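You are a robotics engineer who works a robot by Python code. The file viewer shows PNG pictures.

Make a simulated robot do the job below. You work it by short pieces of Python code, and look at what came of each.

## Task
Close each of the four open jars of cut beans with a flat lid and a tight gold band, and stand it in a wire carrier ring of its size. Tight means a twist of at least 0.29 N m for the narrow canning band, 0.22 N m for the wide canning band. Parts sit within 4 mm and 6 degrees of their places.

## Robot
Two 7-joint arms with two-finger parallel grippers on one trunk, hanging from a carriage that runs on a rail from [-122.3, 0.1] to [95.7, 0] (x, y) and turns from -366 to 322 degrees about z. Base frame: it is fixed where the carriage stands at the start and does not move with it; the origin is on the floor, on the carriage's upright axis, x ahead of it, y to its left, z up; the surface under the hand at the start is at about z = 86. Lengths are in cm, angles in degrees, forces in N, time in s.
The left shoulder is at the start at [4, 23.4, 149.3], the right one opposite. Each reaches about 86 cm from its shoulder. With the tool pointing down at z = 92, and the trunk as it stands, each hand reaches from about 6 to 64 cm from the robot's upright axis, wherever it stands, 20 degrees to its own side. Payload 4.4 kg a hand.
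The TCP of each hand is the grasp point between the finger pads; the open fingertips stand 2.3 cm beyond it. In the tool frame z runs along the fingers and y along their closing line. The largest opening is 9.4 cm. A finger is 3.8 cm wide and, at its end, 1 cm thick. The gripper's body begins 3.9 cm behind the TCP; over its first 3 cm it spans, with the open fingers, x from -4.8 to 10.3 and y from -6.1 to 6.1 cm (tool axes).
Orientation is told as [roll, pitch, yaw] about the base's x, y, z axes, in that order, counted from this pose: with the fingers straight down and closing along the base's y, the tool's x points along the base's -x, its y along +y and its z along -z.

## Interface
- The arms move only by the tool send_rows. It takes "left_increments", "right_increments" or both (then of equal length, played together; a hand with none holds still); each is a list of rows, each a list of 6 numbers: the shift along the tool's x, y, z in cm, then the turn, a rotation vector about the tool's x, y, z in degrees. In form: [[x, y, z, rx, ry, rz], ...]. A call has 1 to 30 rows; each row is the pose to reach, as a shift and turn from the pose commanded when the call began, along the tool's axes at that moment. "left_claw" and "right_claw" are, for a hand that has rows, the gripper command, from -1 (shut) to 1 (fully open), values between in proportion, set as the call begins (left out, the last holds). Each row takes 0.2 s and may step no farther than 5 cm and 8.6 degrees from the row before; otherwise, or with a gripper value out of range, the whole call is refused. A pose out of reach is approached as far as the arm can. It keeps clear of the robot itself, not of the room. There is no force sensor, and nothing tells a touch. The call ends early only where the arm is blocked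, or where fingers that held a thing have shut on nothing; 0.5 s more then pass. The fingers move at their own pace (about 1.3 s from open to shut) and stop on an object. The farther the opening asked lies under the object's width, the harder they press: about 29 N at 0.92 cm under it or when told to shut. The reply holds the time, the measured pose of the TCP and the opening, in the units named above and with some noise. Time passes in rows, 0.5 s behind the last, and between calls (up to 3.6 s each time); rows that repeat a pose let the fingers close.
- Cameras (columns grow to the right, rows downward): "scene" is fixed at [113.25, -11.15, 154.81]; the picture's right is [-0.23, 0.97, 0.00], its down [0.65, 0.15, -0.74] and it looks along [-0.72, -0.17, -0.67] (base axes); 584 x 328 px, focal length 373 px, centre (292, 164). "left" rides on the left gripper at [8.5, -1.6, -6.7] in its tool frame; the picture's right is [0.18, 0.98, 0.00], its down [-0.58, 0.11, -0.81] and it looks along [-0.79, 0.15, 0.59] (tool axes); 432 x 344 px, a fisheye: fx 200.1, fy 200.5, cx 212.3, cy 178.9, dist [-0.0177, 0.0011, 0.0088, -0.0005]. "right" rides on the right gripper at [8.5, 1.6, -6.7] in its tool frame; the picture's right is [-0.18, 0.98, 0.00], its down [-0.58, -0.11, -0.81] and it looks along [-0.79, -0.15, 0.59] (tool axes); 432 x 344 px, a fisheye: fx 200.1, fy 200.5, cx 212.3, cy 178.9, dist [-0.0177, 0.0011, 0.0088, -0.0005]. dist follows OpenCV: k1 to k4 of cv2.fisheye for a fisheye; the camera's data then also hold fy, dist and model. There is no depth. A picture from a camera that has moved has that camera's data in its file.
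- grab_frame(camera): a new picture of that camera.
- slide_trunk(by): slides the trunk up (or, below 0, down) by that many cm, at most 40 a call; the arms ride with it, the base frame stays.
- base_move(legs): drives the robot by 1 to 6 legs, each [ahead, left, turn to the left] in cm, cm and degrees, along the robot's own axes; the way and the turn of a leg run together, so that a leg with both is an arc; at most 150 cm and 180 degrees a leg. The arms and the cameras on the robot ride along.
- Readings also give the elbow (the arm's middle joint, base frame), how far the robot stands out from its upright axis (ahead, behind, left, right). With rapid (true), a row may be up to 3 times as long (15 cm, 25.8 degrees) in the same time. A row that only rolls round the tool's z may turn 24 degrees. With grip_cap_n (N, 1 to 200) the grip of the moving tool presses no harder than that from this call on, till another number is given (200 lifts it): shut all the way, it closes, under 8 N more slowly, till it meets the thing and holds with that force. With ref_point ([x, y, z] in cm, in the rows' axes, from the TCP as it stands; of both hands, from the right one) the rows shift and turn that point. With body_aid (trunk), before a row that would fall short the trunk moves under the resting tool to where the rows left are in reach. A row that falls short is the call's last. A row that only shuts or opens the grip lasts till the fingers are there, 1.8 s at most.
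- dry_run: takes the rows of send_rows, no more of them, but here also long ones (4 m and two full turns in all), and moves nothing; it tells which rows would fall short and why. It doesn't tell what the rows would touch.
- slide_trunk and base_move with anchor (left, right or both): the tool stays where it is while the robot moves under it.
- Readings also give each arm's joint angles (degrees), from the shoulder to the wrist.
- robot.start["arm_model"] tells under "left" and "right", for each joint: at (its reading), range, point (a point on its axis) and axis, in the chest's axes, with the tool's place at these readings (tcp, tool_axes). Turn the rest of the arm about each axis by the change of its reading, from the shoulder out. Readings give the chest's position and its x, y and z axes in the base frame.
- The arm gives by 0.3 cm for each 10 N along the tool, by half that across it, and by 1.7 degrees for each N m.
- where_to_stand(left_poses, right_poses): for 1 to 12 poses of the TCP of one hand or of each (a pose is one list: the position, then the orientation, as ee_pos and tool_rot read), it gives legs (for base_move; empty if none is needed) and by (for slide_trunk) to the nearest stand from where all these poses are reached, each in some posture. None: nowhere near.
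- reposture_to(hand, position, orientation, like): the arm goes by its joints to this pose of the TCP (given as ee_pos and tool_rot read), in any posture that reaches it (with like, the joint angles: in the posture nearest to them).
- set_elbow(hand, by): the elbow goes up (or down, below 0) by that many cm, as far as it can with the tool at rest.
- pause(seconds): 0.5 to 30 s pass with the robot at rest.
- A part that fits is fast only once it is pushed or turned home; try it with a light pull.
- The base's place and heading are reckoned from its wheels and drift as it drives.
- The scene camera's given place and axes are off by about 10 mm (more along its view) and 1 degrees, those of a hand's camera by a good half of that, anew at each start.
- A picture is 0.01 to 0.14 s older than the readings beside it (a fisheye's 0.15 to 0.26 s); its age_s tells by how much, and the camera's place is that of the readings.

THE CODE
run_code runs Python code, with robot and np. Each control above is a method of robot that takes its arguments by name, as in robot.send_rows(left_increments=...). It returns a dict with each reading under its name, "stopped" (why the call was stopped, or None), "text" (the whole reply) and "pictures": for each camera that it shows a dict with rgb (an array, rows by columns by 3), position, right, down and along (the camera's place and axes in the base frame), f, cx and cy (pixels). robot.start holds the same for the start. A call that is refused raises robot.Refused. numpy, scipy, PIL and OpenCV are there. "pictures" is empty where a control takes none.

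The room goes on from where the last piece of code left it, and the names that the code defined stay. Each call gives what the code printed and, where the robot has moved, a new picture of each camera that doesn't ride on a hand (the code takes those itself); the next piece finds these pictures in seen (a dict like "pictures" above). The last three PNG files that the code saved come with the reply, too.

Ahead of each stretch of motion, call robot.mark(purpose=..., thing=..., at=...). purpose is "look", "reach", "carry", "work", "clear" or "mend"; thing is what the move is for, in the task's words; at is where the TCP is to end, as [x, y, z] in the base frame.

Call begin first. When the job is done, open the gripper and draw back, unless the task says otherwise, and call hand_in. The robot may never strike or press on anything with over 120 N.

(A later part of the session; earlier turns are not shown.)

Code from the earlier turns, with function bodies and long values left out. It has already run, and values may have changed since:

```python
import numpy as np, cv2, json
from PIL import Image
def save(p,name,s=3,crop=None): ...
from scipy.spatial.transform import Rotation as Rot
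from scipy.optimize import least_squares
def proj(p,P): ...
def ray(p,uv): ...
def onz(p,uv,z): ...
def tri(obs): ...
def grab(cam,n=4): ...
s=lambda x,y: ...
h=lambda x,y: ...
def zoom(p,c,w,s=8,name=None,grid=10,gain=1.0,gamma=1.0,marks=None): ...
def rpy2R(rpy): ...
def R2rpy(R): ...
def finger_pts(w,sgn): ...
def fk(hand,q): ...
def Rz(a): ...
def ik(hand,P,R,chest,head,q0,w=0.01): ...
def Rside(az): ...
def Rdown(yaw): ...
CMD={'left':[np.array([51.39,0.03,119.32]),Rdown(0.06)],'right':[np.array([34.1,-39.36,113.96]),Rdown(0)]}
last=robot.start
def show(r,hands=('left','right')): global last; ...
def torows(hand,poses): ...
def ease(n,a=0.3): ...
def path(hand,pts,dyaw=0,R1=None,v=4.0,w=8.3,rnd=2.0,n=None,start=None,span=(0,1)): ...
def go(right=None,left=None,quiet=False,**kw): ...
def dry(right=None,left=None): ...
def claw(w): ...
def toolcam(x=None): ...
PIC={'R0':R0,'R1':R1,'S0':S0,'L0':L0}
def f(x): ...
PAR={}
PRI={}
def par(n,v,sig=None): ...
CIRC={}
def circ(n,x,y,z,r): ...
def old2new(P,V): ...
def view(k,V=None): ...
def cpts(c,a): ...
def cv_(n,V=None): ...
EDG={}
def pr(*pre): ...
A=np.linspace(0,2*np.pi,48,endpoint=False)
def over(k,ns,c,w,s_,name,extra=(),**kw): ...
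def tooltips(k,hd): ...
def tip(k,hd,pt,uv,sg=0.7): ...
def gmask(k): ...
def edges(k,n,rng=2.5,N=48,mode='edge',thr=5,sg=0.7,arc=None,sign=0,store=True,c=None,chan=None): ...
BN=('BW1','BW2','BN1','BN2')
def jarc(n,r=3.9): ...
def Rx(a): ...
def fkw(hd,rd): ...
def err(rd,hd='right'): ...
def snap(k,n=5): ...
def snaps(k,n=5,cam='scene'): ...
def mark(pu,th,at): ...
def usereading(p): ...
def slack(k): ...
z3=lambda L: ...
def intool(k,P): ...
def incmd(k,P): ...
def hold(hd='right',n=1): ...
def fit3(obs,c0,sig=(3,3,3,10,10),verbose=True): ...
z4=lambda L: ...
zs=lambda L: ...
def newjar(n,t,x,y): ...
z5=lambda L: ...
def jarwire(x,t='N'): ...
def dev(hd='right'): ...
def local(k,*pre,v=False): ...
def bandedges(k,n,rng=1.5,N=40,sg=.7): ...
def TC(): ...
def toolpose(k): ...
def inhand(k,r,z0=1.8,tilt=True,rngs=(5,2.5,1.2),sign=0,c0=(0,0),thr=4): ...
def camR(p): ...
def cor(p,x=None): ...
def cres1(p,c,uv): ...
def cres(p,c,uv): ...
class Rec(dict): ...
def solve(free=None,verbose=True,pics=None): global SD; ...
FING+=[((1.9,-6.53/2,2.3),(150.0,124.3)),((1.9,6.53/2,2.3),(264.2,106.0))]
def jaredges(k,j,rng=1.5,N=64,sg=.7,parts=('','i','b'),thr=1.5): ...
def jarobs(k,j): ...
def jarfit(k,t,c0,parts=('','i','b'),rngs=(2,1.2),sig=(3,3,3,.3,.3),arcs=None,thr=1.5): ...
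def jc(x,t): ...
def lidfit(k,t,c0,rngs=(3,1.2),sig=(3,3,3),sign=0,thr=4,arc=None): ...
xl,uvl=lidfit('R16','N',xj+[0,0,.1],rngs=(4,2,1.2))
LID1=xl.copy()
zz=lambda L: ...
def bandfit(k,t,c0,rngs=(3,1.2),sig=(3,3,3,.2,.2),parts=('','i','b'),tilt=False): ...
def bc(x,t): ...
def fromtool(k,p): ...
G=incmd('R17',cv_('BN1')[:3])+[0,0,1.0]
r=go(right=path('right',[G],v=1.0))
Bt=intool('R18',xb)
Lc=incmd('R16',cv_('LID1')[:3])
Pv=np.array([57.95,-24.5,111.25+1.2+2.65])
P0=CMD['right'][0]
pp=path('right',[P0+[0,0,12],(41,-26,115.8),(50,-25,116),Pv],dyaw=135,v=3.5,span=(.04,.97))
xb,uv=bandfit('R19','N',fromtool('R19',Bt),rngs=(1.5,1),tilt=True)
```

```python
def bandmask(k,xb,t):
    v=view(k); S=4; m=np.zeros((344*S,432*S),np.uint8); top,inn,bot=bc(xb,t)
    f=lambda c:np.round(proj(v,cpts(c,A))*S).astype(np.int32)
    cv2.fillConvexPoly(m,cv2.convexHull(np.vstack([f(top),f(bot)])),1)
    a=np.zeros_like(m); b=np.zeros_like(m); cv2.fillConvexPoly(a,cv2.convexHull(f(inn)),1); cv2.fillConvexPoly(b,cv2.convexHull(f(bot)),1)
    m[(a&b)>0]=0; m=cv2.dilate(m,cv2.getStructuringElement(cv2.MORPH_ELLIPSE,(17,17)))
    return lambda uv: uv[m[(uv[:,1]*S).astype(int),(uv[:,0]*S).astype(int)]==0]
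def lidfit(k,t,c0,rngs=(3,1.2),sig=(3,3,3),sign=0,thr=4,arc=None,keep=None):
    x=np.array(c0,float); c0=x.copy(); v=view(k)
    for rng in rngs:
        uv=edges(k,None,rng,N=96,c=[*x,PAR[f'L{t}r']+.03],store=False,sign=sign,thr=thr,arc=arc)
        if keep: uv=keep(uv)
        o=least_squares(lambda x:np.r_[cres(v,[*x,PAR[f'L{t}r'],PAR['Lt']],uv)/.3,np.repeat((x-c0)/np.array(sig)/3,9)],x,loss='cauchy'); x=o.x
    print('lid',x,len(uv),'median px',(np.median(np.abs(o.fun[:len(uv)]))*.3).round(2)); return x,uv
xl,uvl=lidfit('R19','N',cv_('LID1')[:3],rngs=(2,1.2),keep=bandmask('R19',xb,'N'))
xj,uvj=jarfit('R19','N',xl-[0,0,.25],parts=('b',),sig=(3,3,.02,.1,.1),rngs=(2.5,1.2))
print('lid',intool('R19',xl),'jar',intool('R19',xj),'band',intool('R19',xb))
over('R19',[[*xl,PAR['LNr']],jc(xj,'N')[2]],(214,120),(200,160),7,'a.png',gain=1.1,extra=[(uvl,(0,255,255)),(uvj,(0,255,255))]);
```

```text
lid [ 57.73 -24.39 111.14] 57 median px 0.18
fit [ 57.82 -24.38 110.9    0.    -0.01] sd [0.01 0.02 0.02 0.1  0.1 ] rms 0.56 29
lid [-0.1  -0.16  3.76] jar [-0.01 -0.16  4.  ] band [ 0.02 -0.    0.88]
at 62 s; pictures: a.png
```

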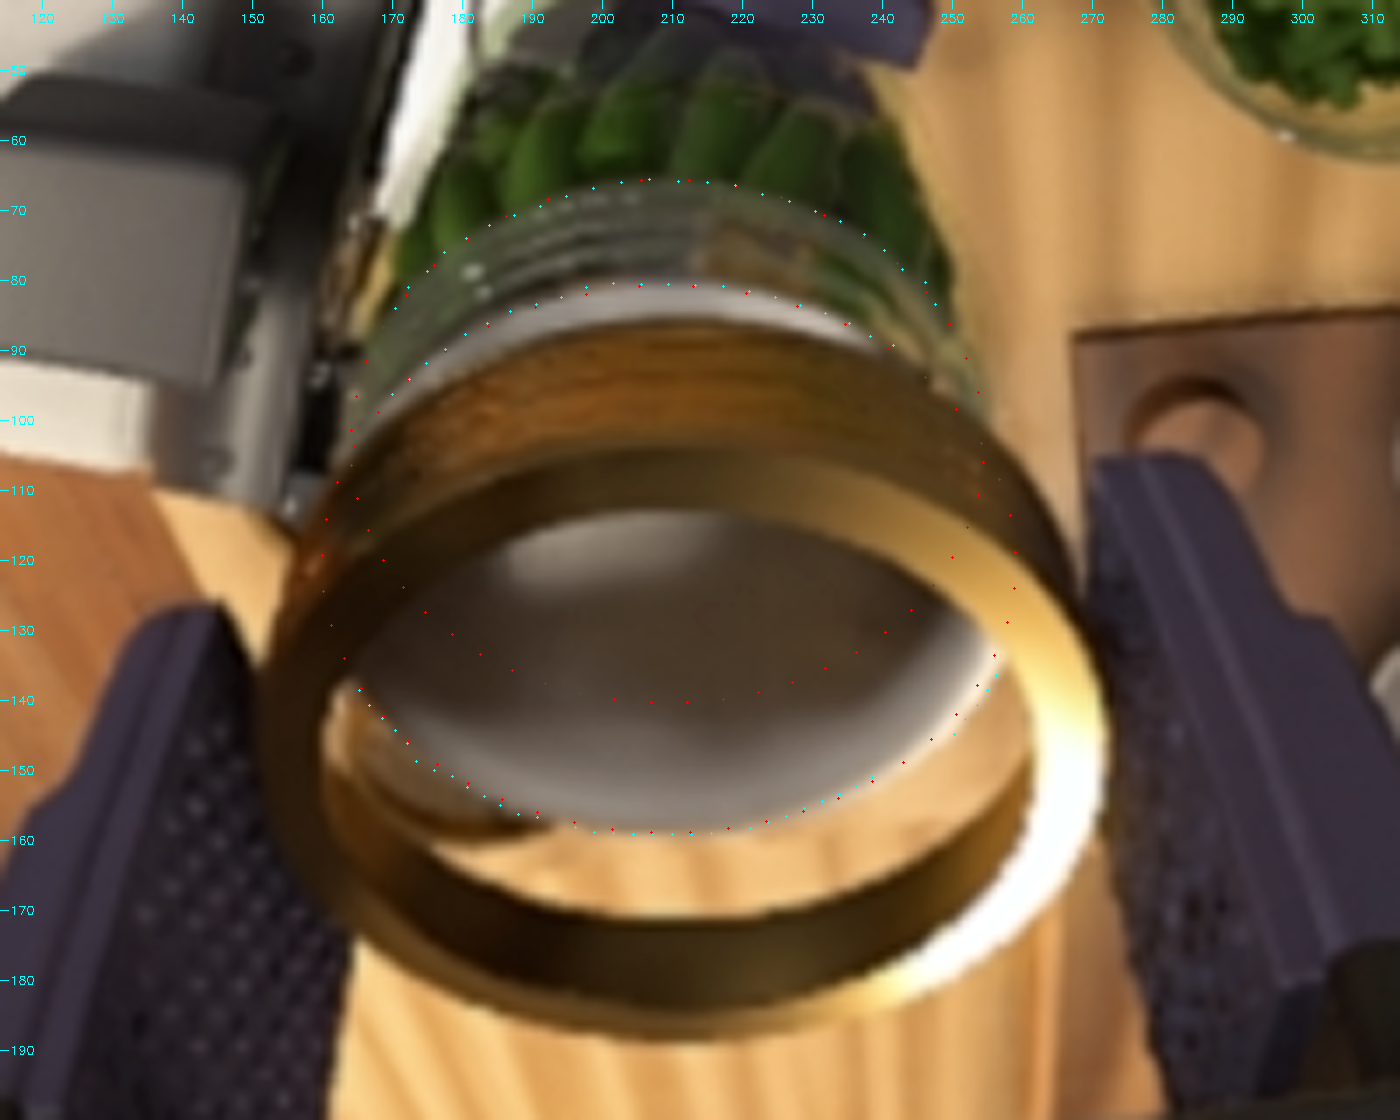

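```python
d=incmd('R19',.7*xl+.3*np.r_[xj[:2],xl[2]])-incmd('R19',xb); print(d)
P0=CMD['right'][0].copy(); G=P0+[d[0],d[1],-1.9]
mark('carry','narrow gold band',G)
r=go(right=path('right',[P0+[d[0],d[1],-.5],G],v=.4,rnd=.1)); err(r,'left'); snap('R20'); snaps('S20')
def state(k,t,zj,name='a.png',gain=1.2):
    xb,uv=bandfit(k,t,fromtool(k,Bt),rngs=(2.5,1),sig=(3,3,3,5,5)); 
    xj,uvj=jarfit(k,t,fromtool(k,(Bt[0],Bt[1],zj)),parts=('b',),sig=(.03,.03,3,.1,.1),rngs=(3,1.2))
    print('band',intool(k,xb),'jar rim',intool(k,xj))
    return over(k,bc(xb,t)+[jc(xj,t)[2]],(214,120),(200,160),7,name,gain=gain,extra=[(uvj,(0,255,255))])
state('R20','N',2.1); over('S20',[],(298,145),(80,80),10,'b.png');
```

```text
[-0.1   0.15 -2.88]
t 63.7 stopped: None chest [59.41, -0.02, 152.16]
  right [57.82, -24.26, 113.12] [0.1, -0.1, -179.9] w 7.08 q [74.1, 17.3, -123.7, 130.4, 52.0, -73.4, -137.9] elb [33.51, -43.12, 140.61] | cmd [ 57.85 -24.35 113.2 ] [  0.   0. 180.]
    left read-cmd [ 0.11 -0.07 -0.14] [ 0.01 -0.1  -0.  ] fk-cmd [ 0.08 -0.08 -0.31] [ 0.12 -0.13  0.02]
    right read-cmd [-0.03  0.09 -0.08] [-0.1  0.1  0.1] fk-cmd [-0.04  0.01 -0.14] [-0.13  0.1   0.21]
    given cam [ 8.39  1.86 -6.71] cam rot-cmd [-0.01  0.14  0.1 ]
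fit [ 57.83 -24.38 112.26  -0.43  -0.21] sd [0.01 0.01 0.02 0.17 0.17] rms 0.67 108
fit [ 57.8  -24.4  110.91  -0.    -0.01] sd [0.03 0.02 0.08 0.1  0.1 ] rms 0.81 29
band [ 0.06 -0.01  0.86] jar rim [0.03 0.01 2.21]
at 64 s; pictures: scene, a.png, b.png
```

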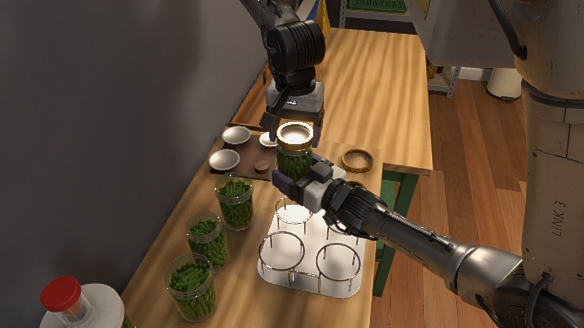

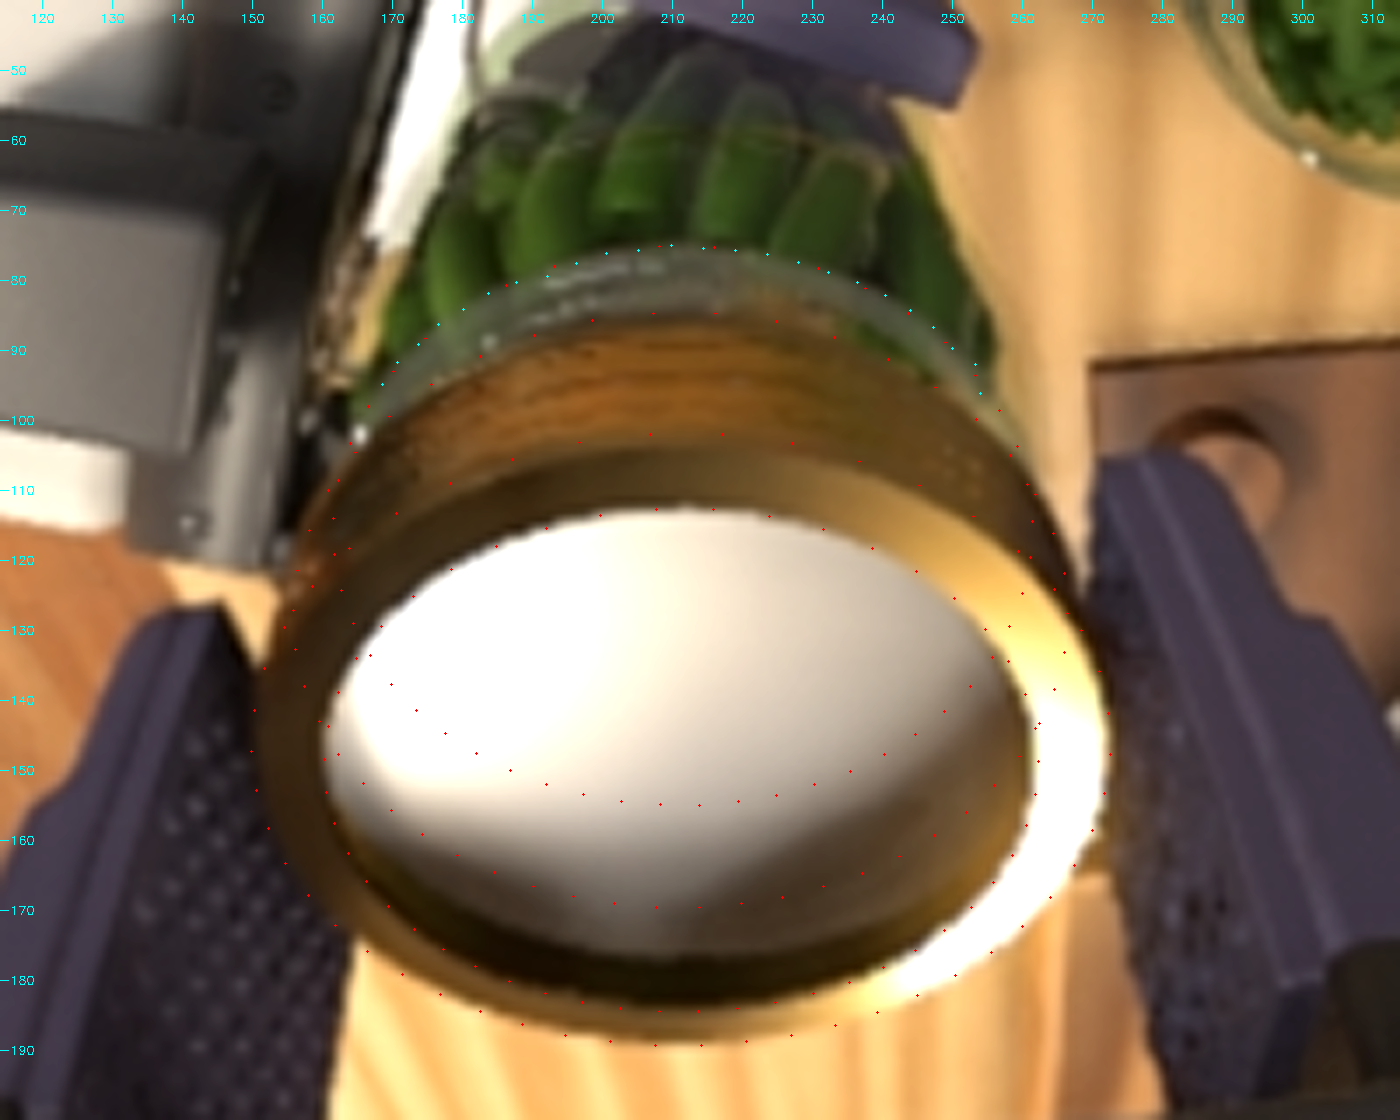

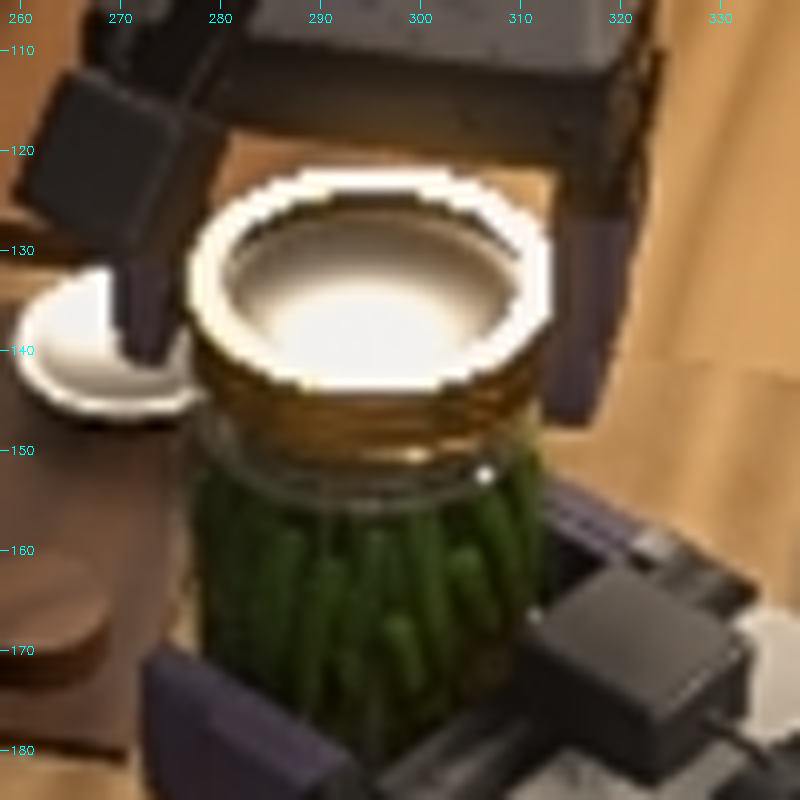

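```python
G=CMD['right'][0]+[0,0,-.6]
mark('carry','narrow gold band',G)
r=go(right=path('right',[G],v=.3)); err(r,'left'); snap('R21')
state('R21','N',1.7);
```

```text
t 64.7 stopped: None chest [59.41, -0.02, 152.17]
  right [57.97, -24.42, 112.71] [-0.1, -0.1, -179.9] w 7.02 q [73.7, 17.3, -123.9, 129.7, 51.8, -73.0, -138.2] elb [33.27, -43.05, 140.34] | cmd [ 57.85 -24.35 112.6 ] [  0.   0. 180.]
    left read-cmd [ 0.12 -0.12 -0.21] [ 0.15 -0.13 -0.  ] fk-cmd [ 0.12 -0.12 -0.4 ] [ 0.14 -0.14  0.05]
    right read-cmd [ 0.12 -0.07  0.11] [0.1 0.1 0.1] fk-cmd [-0.01 -0.07  0.03] [0.01 0.14 0.09]
    given cam [ 8.27  1.61 -6.71] cam rot-cmd [0.1  0.12 0.11]
fit [ 57.95 -24.42 111.81  -0.69  -0.34] sd [0.01 0.01 0.01 0.17 0.16] rms 0.6 109
fit [ 57.9  -24.42 111.03   0.    -0.01] sd [0.04 0.02 0.1  0.1  0.1 ] rms 0.63 28
band [ 0.1  -0.01  0.89] jar rim [ 0.05 -0.01  1.67]
at 65 s; pictures: scene, a.png
```

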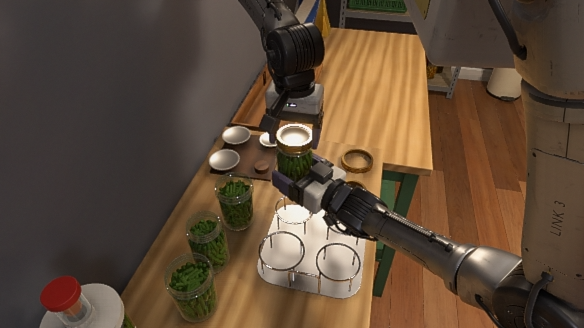

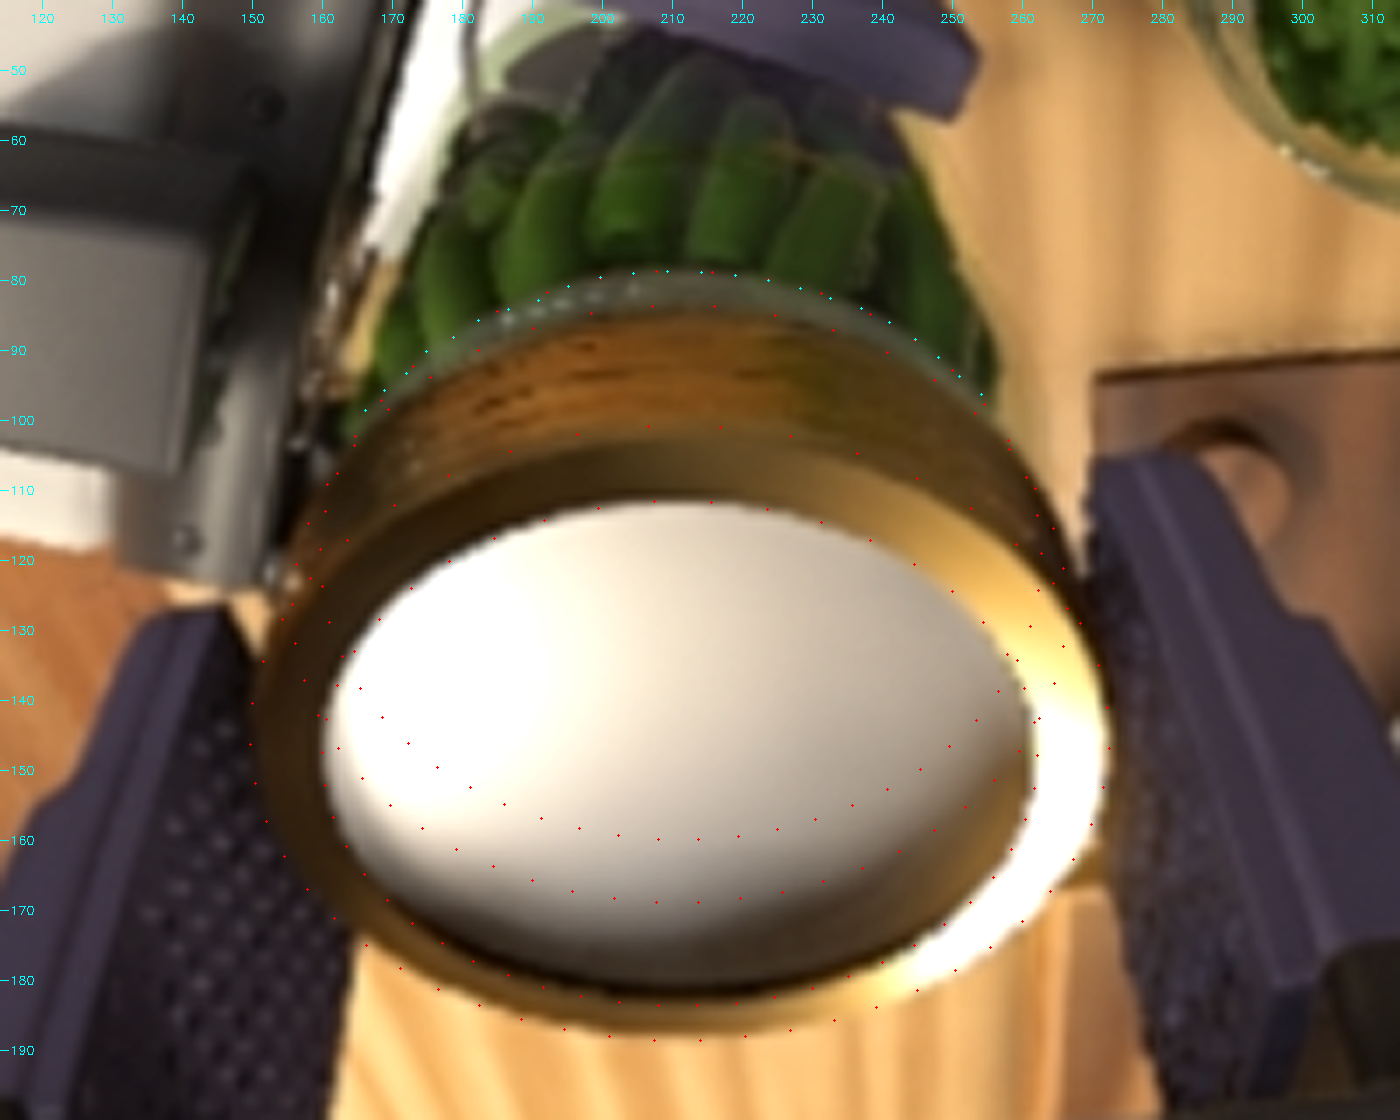

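```python
def screw(deg,dz,w=20,n=None):
    P0,R0_=CMD['right']
    if n is None:
        n=max(1,int(np.ceil(abs(deg)/w)))
        while np.diff(np.r_[0,ease(n,min(.4,1.5/n))]).max()*abs(deg)>w: n+=1
    return [(P0+[0,0,-dz*s_],Rz(-deg*s_)@R0_) for s_ in ease(n,min(.4,1.5/n))]
mark('work','narrow gold band',CMD['right'][0]-[0,0,.45])
try:
    r=go(right=screw(180,.27))
except robot.Refused as ex:
    print('refused',ex); r=None
if r: err(r,'left'); snap('R22'); state('R22','N',1.45);
```

```text
t 67.3 stopped: None chest [59.41, -0.01, 152.16]
  right [57.81, -24.43, 112.48] [0.1, -0.3, 0.3] w 7.02 q [34.4, 27.1, -84.2, 129.6, 38.0, -102.6, 11.9] elb [25.71, -29.5, 123.85] | cmd [ 57.85 -24.35 112.33] [0. 0. 0.]
    left read-cmd [ 0.08 -0.11 -0.22] [-0.18 -0.68 -0.1 ] fk-cmd [ 0.08 -0.11 -0.35] [-0.13 -0.52 -0.06]
    right read-cmd [-0.04 -0.08  0.15] [ 0.1 -0.3  0.3] fk-cmd [-0.06 -0.03  0.02] [ 0.09 -0.34  0.28]
    given cam [ 8.59  1.42 -6.61] cam rot-cmd [ 0.04 -0.36  0.12]
fit [ 57.72 -24.48 111.48   0.68  -1.01] sd [0.02 0.01 0.02 0.21 0.2 ] rms 1.19 102
fit [ 57.72 -24.47 111.08   0.01   0.01] sd [0.05 0.02 0.12 0.1  0.1 ] rms 0.62 28
band [0.06 0.   0.95] jar rim [0.06 0.01 1.35]
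at 67 s; pictures: scene, a.png
```

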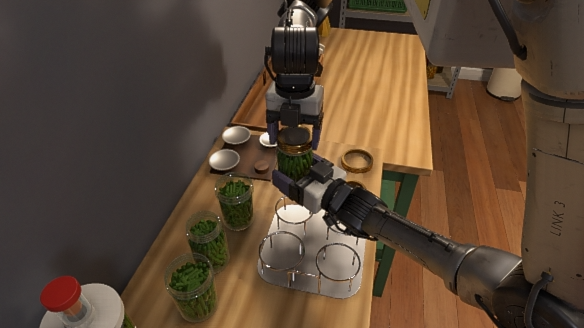

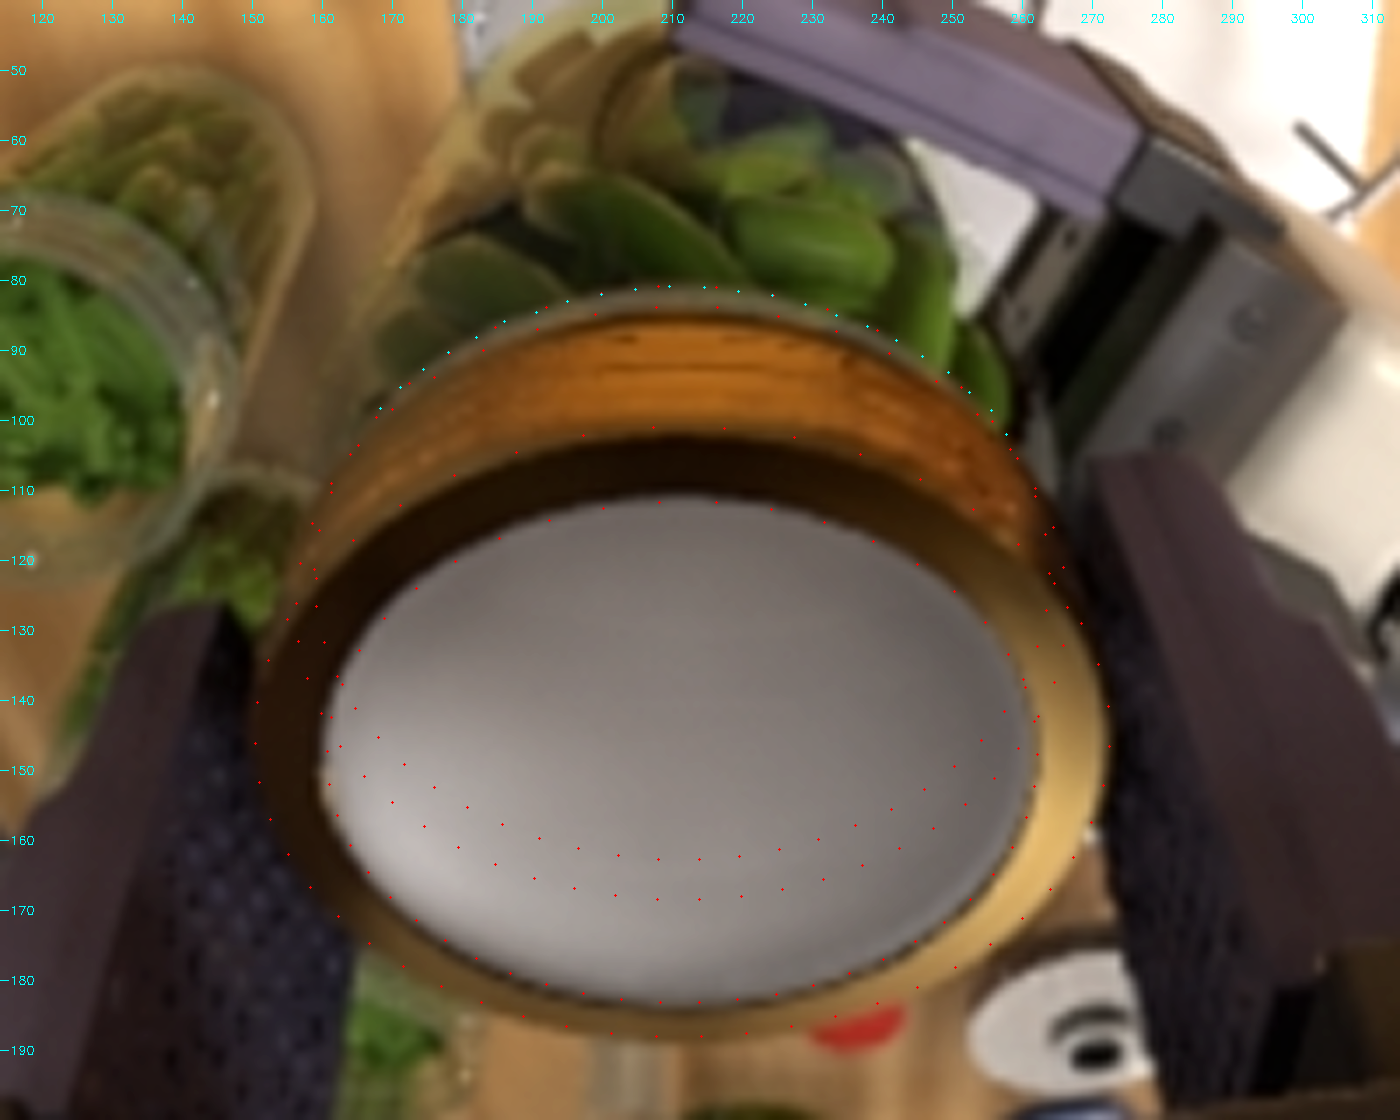

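```python
def lag(rd=None):
    rd=rd or last; Rc=CMD['right'][1]; a=Rot.from_matrix(rpy2R(rd['right_tool_rot'])@Rc.T).as_rotvec(degrees=True)[2]; b=Rot.from_matrix(fkw('right',rd)[1]@Rc.T).as_rotvec(degrees=True)[2]
    return round((a+b)/2,2)
r=go(right=screw(90,.12),grip_cap_n=9); err(r,'left'); print('lag',lag()); snap('R23'); snaps('S23'); snaps('L23',cam='left'); state('R23','N',1.25);
```

```text
t 68.8 stopped: None chest [59.42, 0.04, 152.16]
  right [57.77, -24.24, 112.31] [0.1, 0.0, -89.7] w 7.02 q [26.7, 25.8, -76.4, 129.5, 33.6, -107.4, 95.3] elb [26.13, -25.75, 121.29] | cmd [ 57.85 -24.35 112.21] [  0.   0. -90.]
    left read-cmd [-0.01 -0.11 -0.2 ] [-0.14 -0.15 -0.1 ] fk-cmd [ 0.1  -0.04 -0.21] [-0.16 -0.16 -0.07]
lag 0.3
    right read-cmd [-0.08  0.11  0.1 ] [ 0.  -0.1  0.3] fk-cmd [-0.04  0.01  0.11] [ 0.   -0.15  0.31]
    given cam [ 8.07  1.53 -6.77] cam rot-cmd [-0.12 -0.15  0.24]
fit [ 57.74 -24.43 111.38  -0.65  -0.43] sd [0.01 0.01 0.02 0.18 0.2 ] rms 0.83 108
fit [ 57.79 -24.41 111.16   0.    -0.01] sd [0.03 0.03 0.07 0.1  0.1 ] rms 0.82 22
band [ 0.01 -0.03  0.97] jar rim [0.02 0.03 1.19]
at 69 s; pictures: scene, a.png
```

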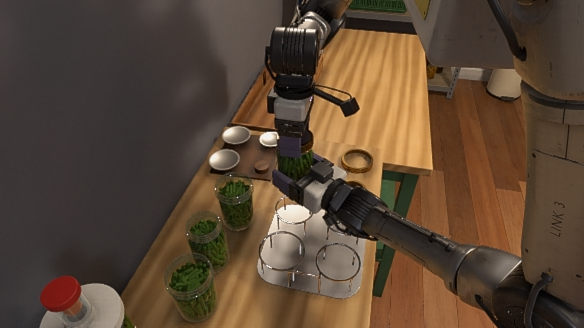

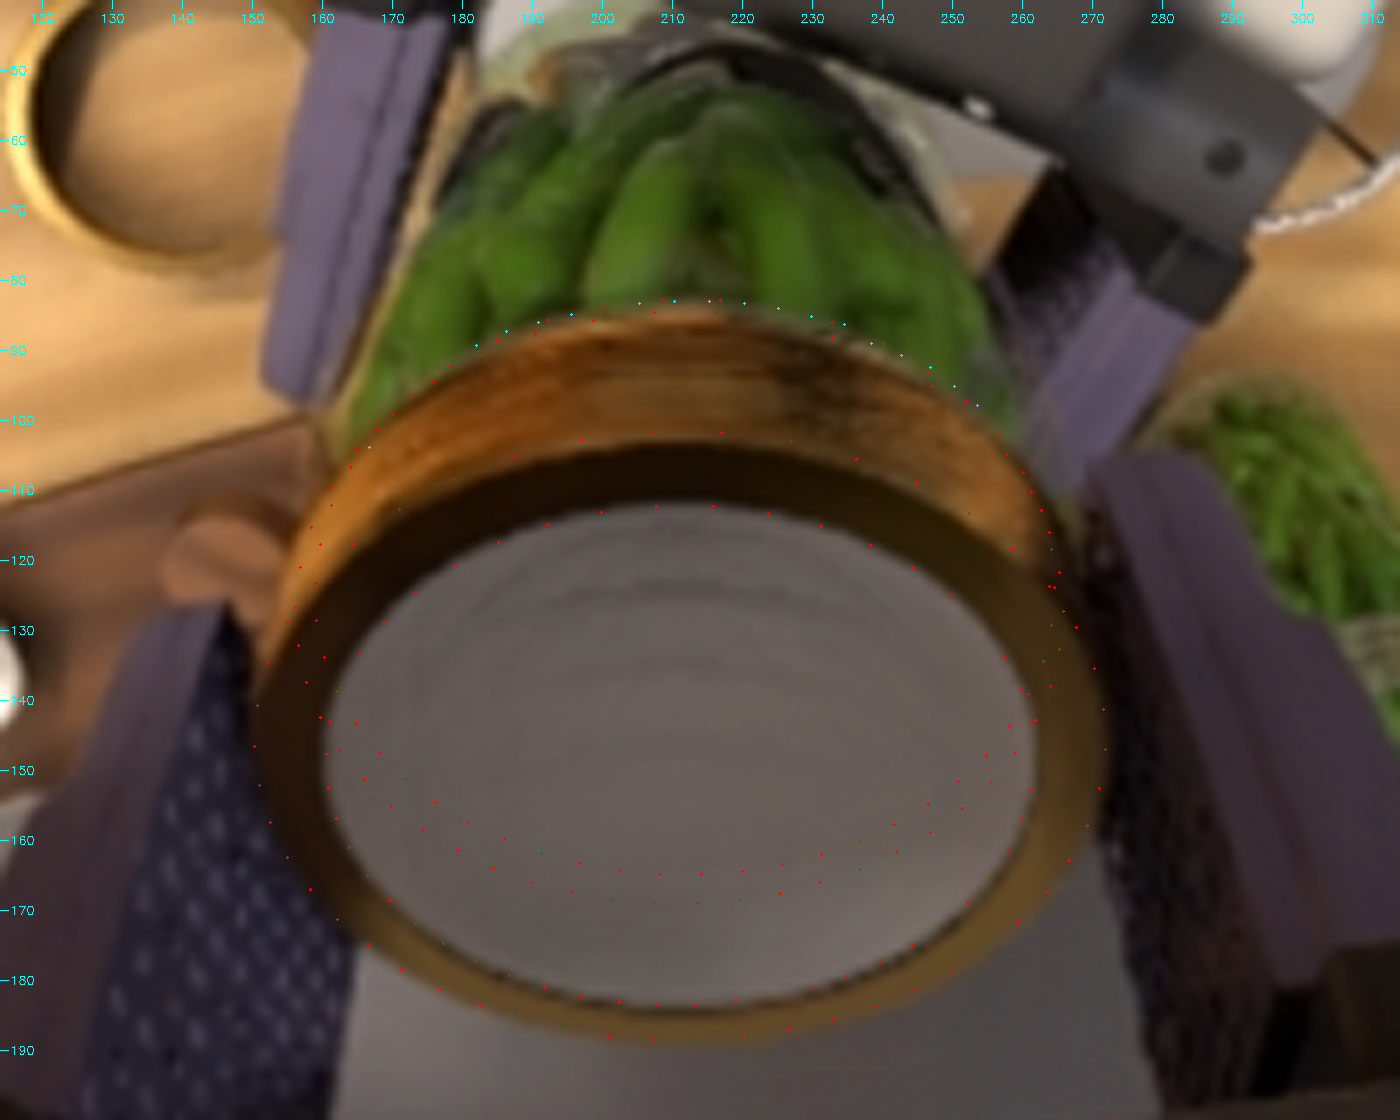

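```python
r=go(right=screw(40,.04,w=12)); err(r,'left'); print('lag',lag()); snap('R24'); snaps('L24',cam='left'); state('R24','N',1.2);
print([l for l in last['text'].split('\n') if 'allow' in l])
```

```text
t 70.4 stopped: None chest [59.41, -0.08, 152.28]
  right [57.93, -24.34, 112.11] [0.1, 0.0, -129.6] w 7.11 q [25.1, 25.5, -75.2, 129.2, 32.2, -107.8, 133.8] elb [25.96, -25.06, 120.63] | cmd [ 57.85 -24.35 112.17] [   0.    0. -130.]
    left read-cmd [ 0.05 -0.14 -0.04] [-0.12 -0.28 -0.4 ] fk-cmd [ 0.08 -0.24 -0.1 ] [-0.19 -0.33 -0.3 ]
lag 0.39
    right read-cmd [ 0.08  0.01 -0.06] [-0.06 -0.08  0.4 ] fk-cmd [-0.02 -0.07 -0.01] [-0.16 -0.18  0.38]
    given cam [ 8.39  1.54 -6.73] cam rot-cmd [-0.21 -0.17  0.37]
fit [ 57.92 -24.26 111.33  -0.06  -0.35] sd [0.02 0.02 0.03 0.47 0.36] rms 1.13 35
Traceback (most recent call last):
  File "code40", line 8, in state
    xj,uvj=jarfit(k,t,fromtool(k,(Bt[0],Bt[1],zj)),parts=('b',),sig=(.03,.03,3,.1,.1),rngs=(3,1.2))
           ~~~~~~^^^^^^^^^^^^^^^^^^^^^^^^^^^^^^^^^^^^^^^^^^^^^^^^^^^^^^^^^^^^^^^^^^^^^^^^^^^^^^^^^^
  File "code33", line 11, in jarfit
    x=fit3(obs,c0,sig=sig,verbose=rng==rngs[-1])
  File "code20", line 10, in fit3
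    o=least_squares(f,np.r_[c0,0,0][:5],loss='soft_l1')
  File "code20", line 9, in f
    return np.r_[np.concatenate(r),(x-np.r_[c0,0,0][:5])/np.array(sig)]
                 ~~~~~~~~~~~~~~^^^
ValueError: need at least one array to concatenate
at 70 s; pictures: scene
```

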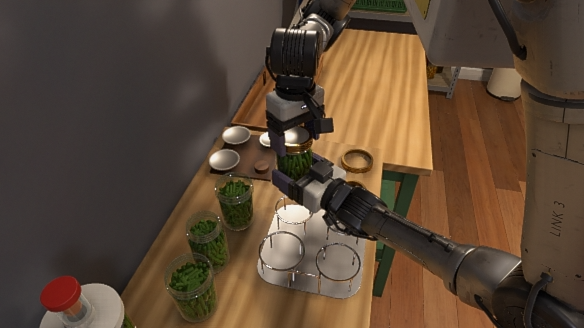

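```python
Image.fromarray(np.hstack([zoom(PIC[k],(214,120),(200,180),4,gain=1.5) for k in('R23','R24')])).save('a.png')
Image.fromarray(np.hstack([zoom(PIC[k],(214,160),(200,180),4,gain=1.8) for k in('L23','L24')])).save('b.png')
print([l for l in last['text'].split('\n') if 'allow' in l or 'left_' in l])
```

```text
['left_ee_pos: [58.18, -23.98, 102.96]', 'left_tool_rot: [82.7, -89.7, 156.9]', 'left_gripper_width: 7.64', 'left_joint angles: [-20.6, 11.8, -48.1, 92.5, 25.1, 23.2, -31.5]', 'left_elbow: [86.94, 11.31, 116.89]', "right joints allow a turn about the tool's z of: [50.0, -360.0]"]
at 70 s; pictures: a.png, b.png
```

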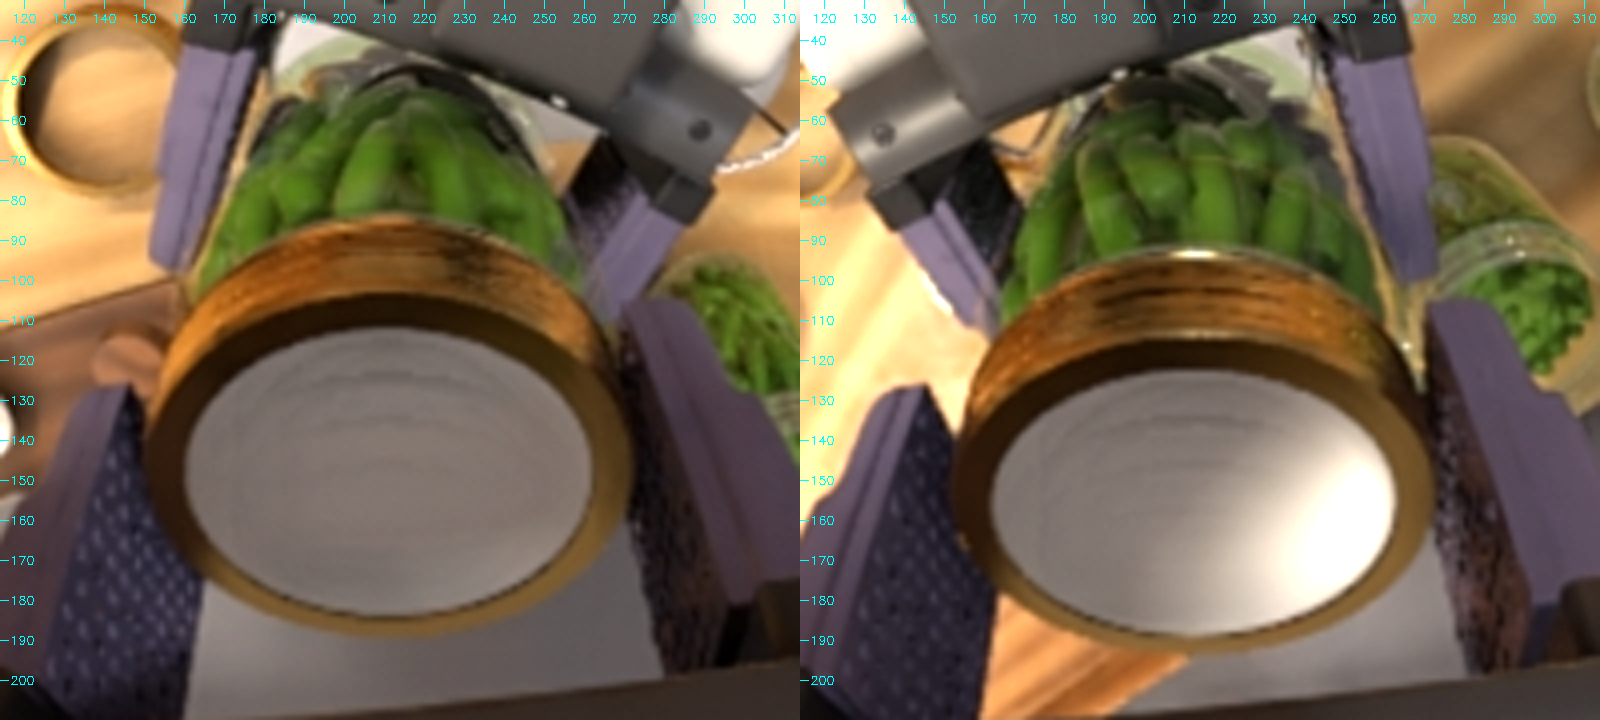

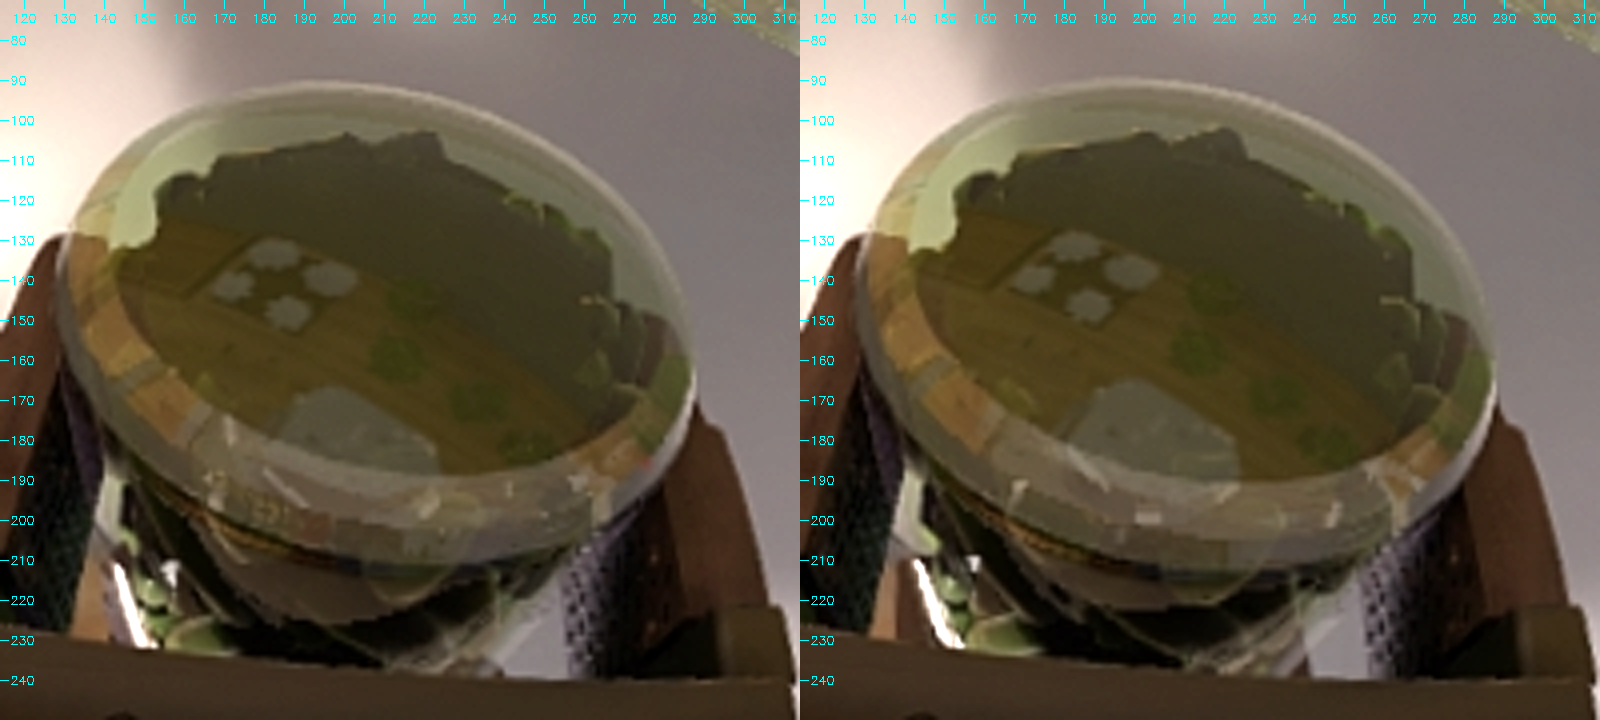

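```python
def tiltview(v,x):
    R=Rot.from_rotvec([x[3],x[4],0],degrees=True).as_matrix(); q=dict(v); q['position']=R.T@(v['position']-x[:3]); q['right'],q['down'],q['along']=(R.T@camR(v)).T; return q
_view=view
def edges_v(k,v,**kw):
    global view
    view=lambda *a: v
    try: return edges(k,None,store=False,**kw)
    finally: view=_view
def bandfit(k,t,c0,rngs=(3,1.2),sig=(3,3,3,5,5),parts=('','i','b'),verbose=True):
    x=np.r_[c0,0,0][:5]; v=view(k)
    for rng in rngs:
        obs=[]; q=tiltview(v,x)
        for s_,dz,r,arc in(('',0,f'B{t}r',(105,180)),('i',0,f'B{t}i',None),('b',PAR['tz']-PAR[f'B{t}z'],f'B{t}r',(0,60))):
            if s_ in parts and(rng<4 or s_=='i'):
                uv=edges_v(k,q,rng=rng,N=72,arc=arc,thr=3.5,c=[0,0,dz,PAR[r]])
                if len(uv)>3: obs.append((v,dz,PAR[r],uv,.4))
        x=fit3(obs,c0,sig=sig if rng<4 else(3,3,.1,.3,.3),verbose=verbose and rng==rngs[-1])
    return x,np.vstack([o[3] for o in obs])
def bandpts(k,x,t): q=tiltview(view(k),x); return np.vstack([proj(q,cpts(c,A)) for c in bc([0,0,0],t)])
x,uv=bandfit('R24','N',fromtool('R24',(-.6,0,.9)),rngs=(5,2.5,1.5,1)); print(intool('R24',x[:3]),incmd('R24',x[:3]))
over('R24',[],(214,130),(200,160),6,'a.png',gain=1.3,extra=[(bandpts('R24',x,'N'),(255,0,0)),(uv,(0,255,255))]);
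```

```text
fit [ 57.66 -24.61 111.47   0.87  -1.55] sd [0.01 0.01 0.02 0.18 0.16] rms 0.89 109
[-0.31 -0.02  0.67] [ 57.64 -24.57 111.5 ]
at 70 s; pictures: a.png
```

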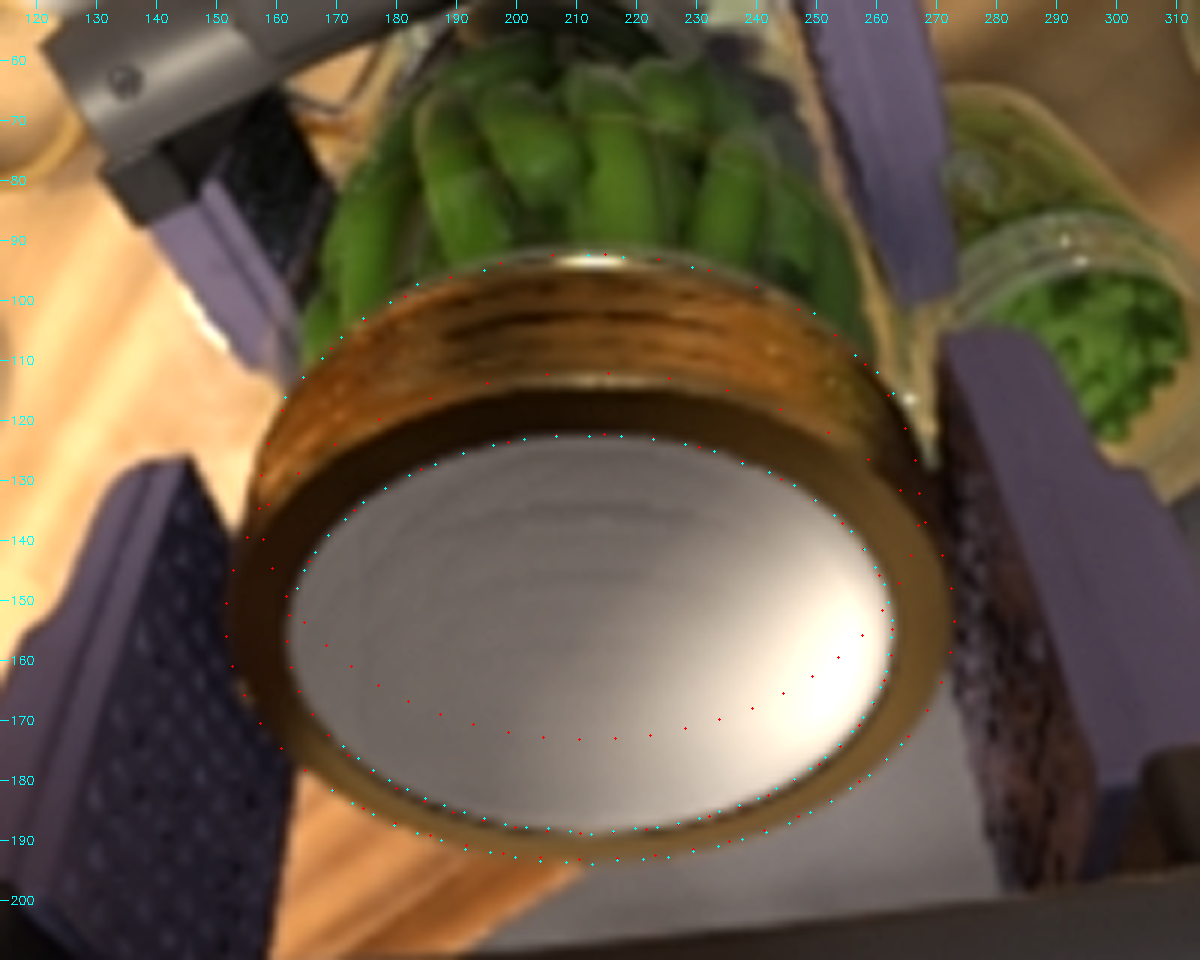

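```python
def twist(deg,c_tool=(0,0),n=3,shift=(0,0,0)):
    P0,R0_=CMD['right']; o=R0_@[c_tool[0],c_tool[1],0]
    return [(P0+o-Rz(-deg*s_)@o+s_*np.array(shift),Rz(-deg*s_)@R0_) for s_ in np.arange(1,n+1)/n]
def llag(rd=None):
    rd=rd or last; Rc=CMD['left'][1]; return round(np.mean([Rot.from_matrix(R@Rc.T).as_rotvec(degrees=True)[2] for R in(rpy2R(rd['left_tool_rot']),fkw('left',rd)[1])]),2)
mark('work','narrow gold band',CMD['right'][0])
r=go(right=twist(15,(-.31,0),n=4),right_claw=-1,grip_cap_n=200); err(r,'left'); print('lag',lag(),llag()); snap('R25'); snaps('L25',cam='left')
x,uv=bandfit('R25','N',fromtool('R25',(-.3,0,.7)),rngs=(5,2.5,1.5,1)); print(intool('R25',x[:3]))
Image.fromarray(np.hstack([zoom(PIC[k],(214,120),(200,180),4,gain=1.5) for k in('R24','R25')])).save('a.png')
Image.fromarray(np.hstack([zoom(PIC[k],(214,160),(200,180),4,gain=1.8) for k in('L24','L25')])).save('b.png')
```

```text
t 71.7 stopped: None chest [59.34, 0.02, 152.26]
  right [58.0, -24.42, 112.18] [0.2, 0.1, -143.9] w 7.22 q [21.8, 24.4, -71.7, 129.1, 30.1, -109.7, 144.8] elb [26.66, -23.58, 119.58] | cmd [ 57.91 -24.41 112.17] [   0.    0. -145.]
    left read-cmd [ 0.05 -0.11 -0.07] [-0.07 -0.29 -1.3 ] fk-cmd [ 0.02 -0.09 -0.1 ] [-0.15 -0.49 -1.35]
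lag 1.14 -1.32
    right read-cmd [ 0.09 -0.01  0.01] [-0.1 -0.2  1.1] fk-cmd [-0.03  0.08  0.01] [-0.08 -0.24  1.17]
    given cam [ 8.3   1.56 -6.6 ] cam rot-cmd [-0.17 -0.08  1.05]
fit [ 57.63 -24.64 111.53   1.31  -2.15] sd [0.01 0.01 0.02 0.17 0.17] rms 0.9 99
[-0.34 -0.    0.62]
at 72 s; pictures: scene, a.png, b.png
```

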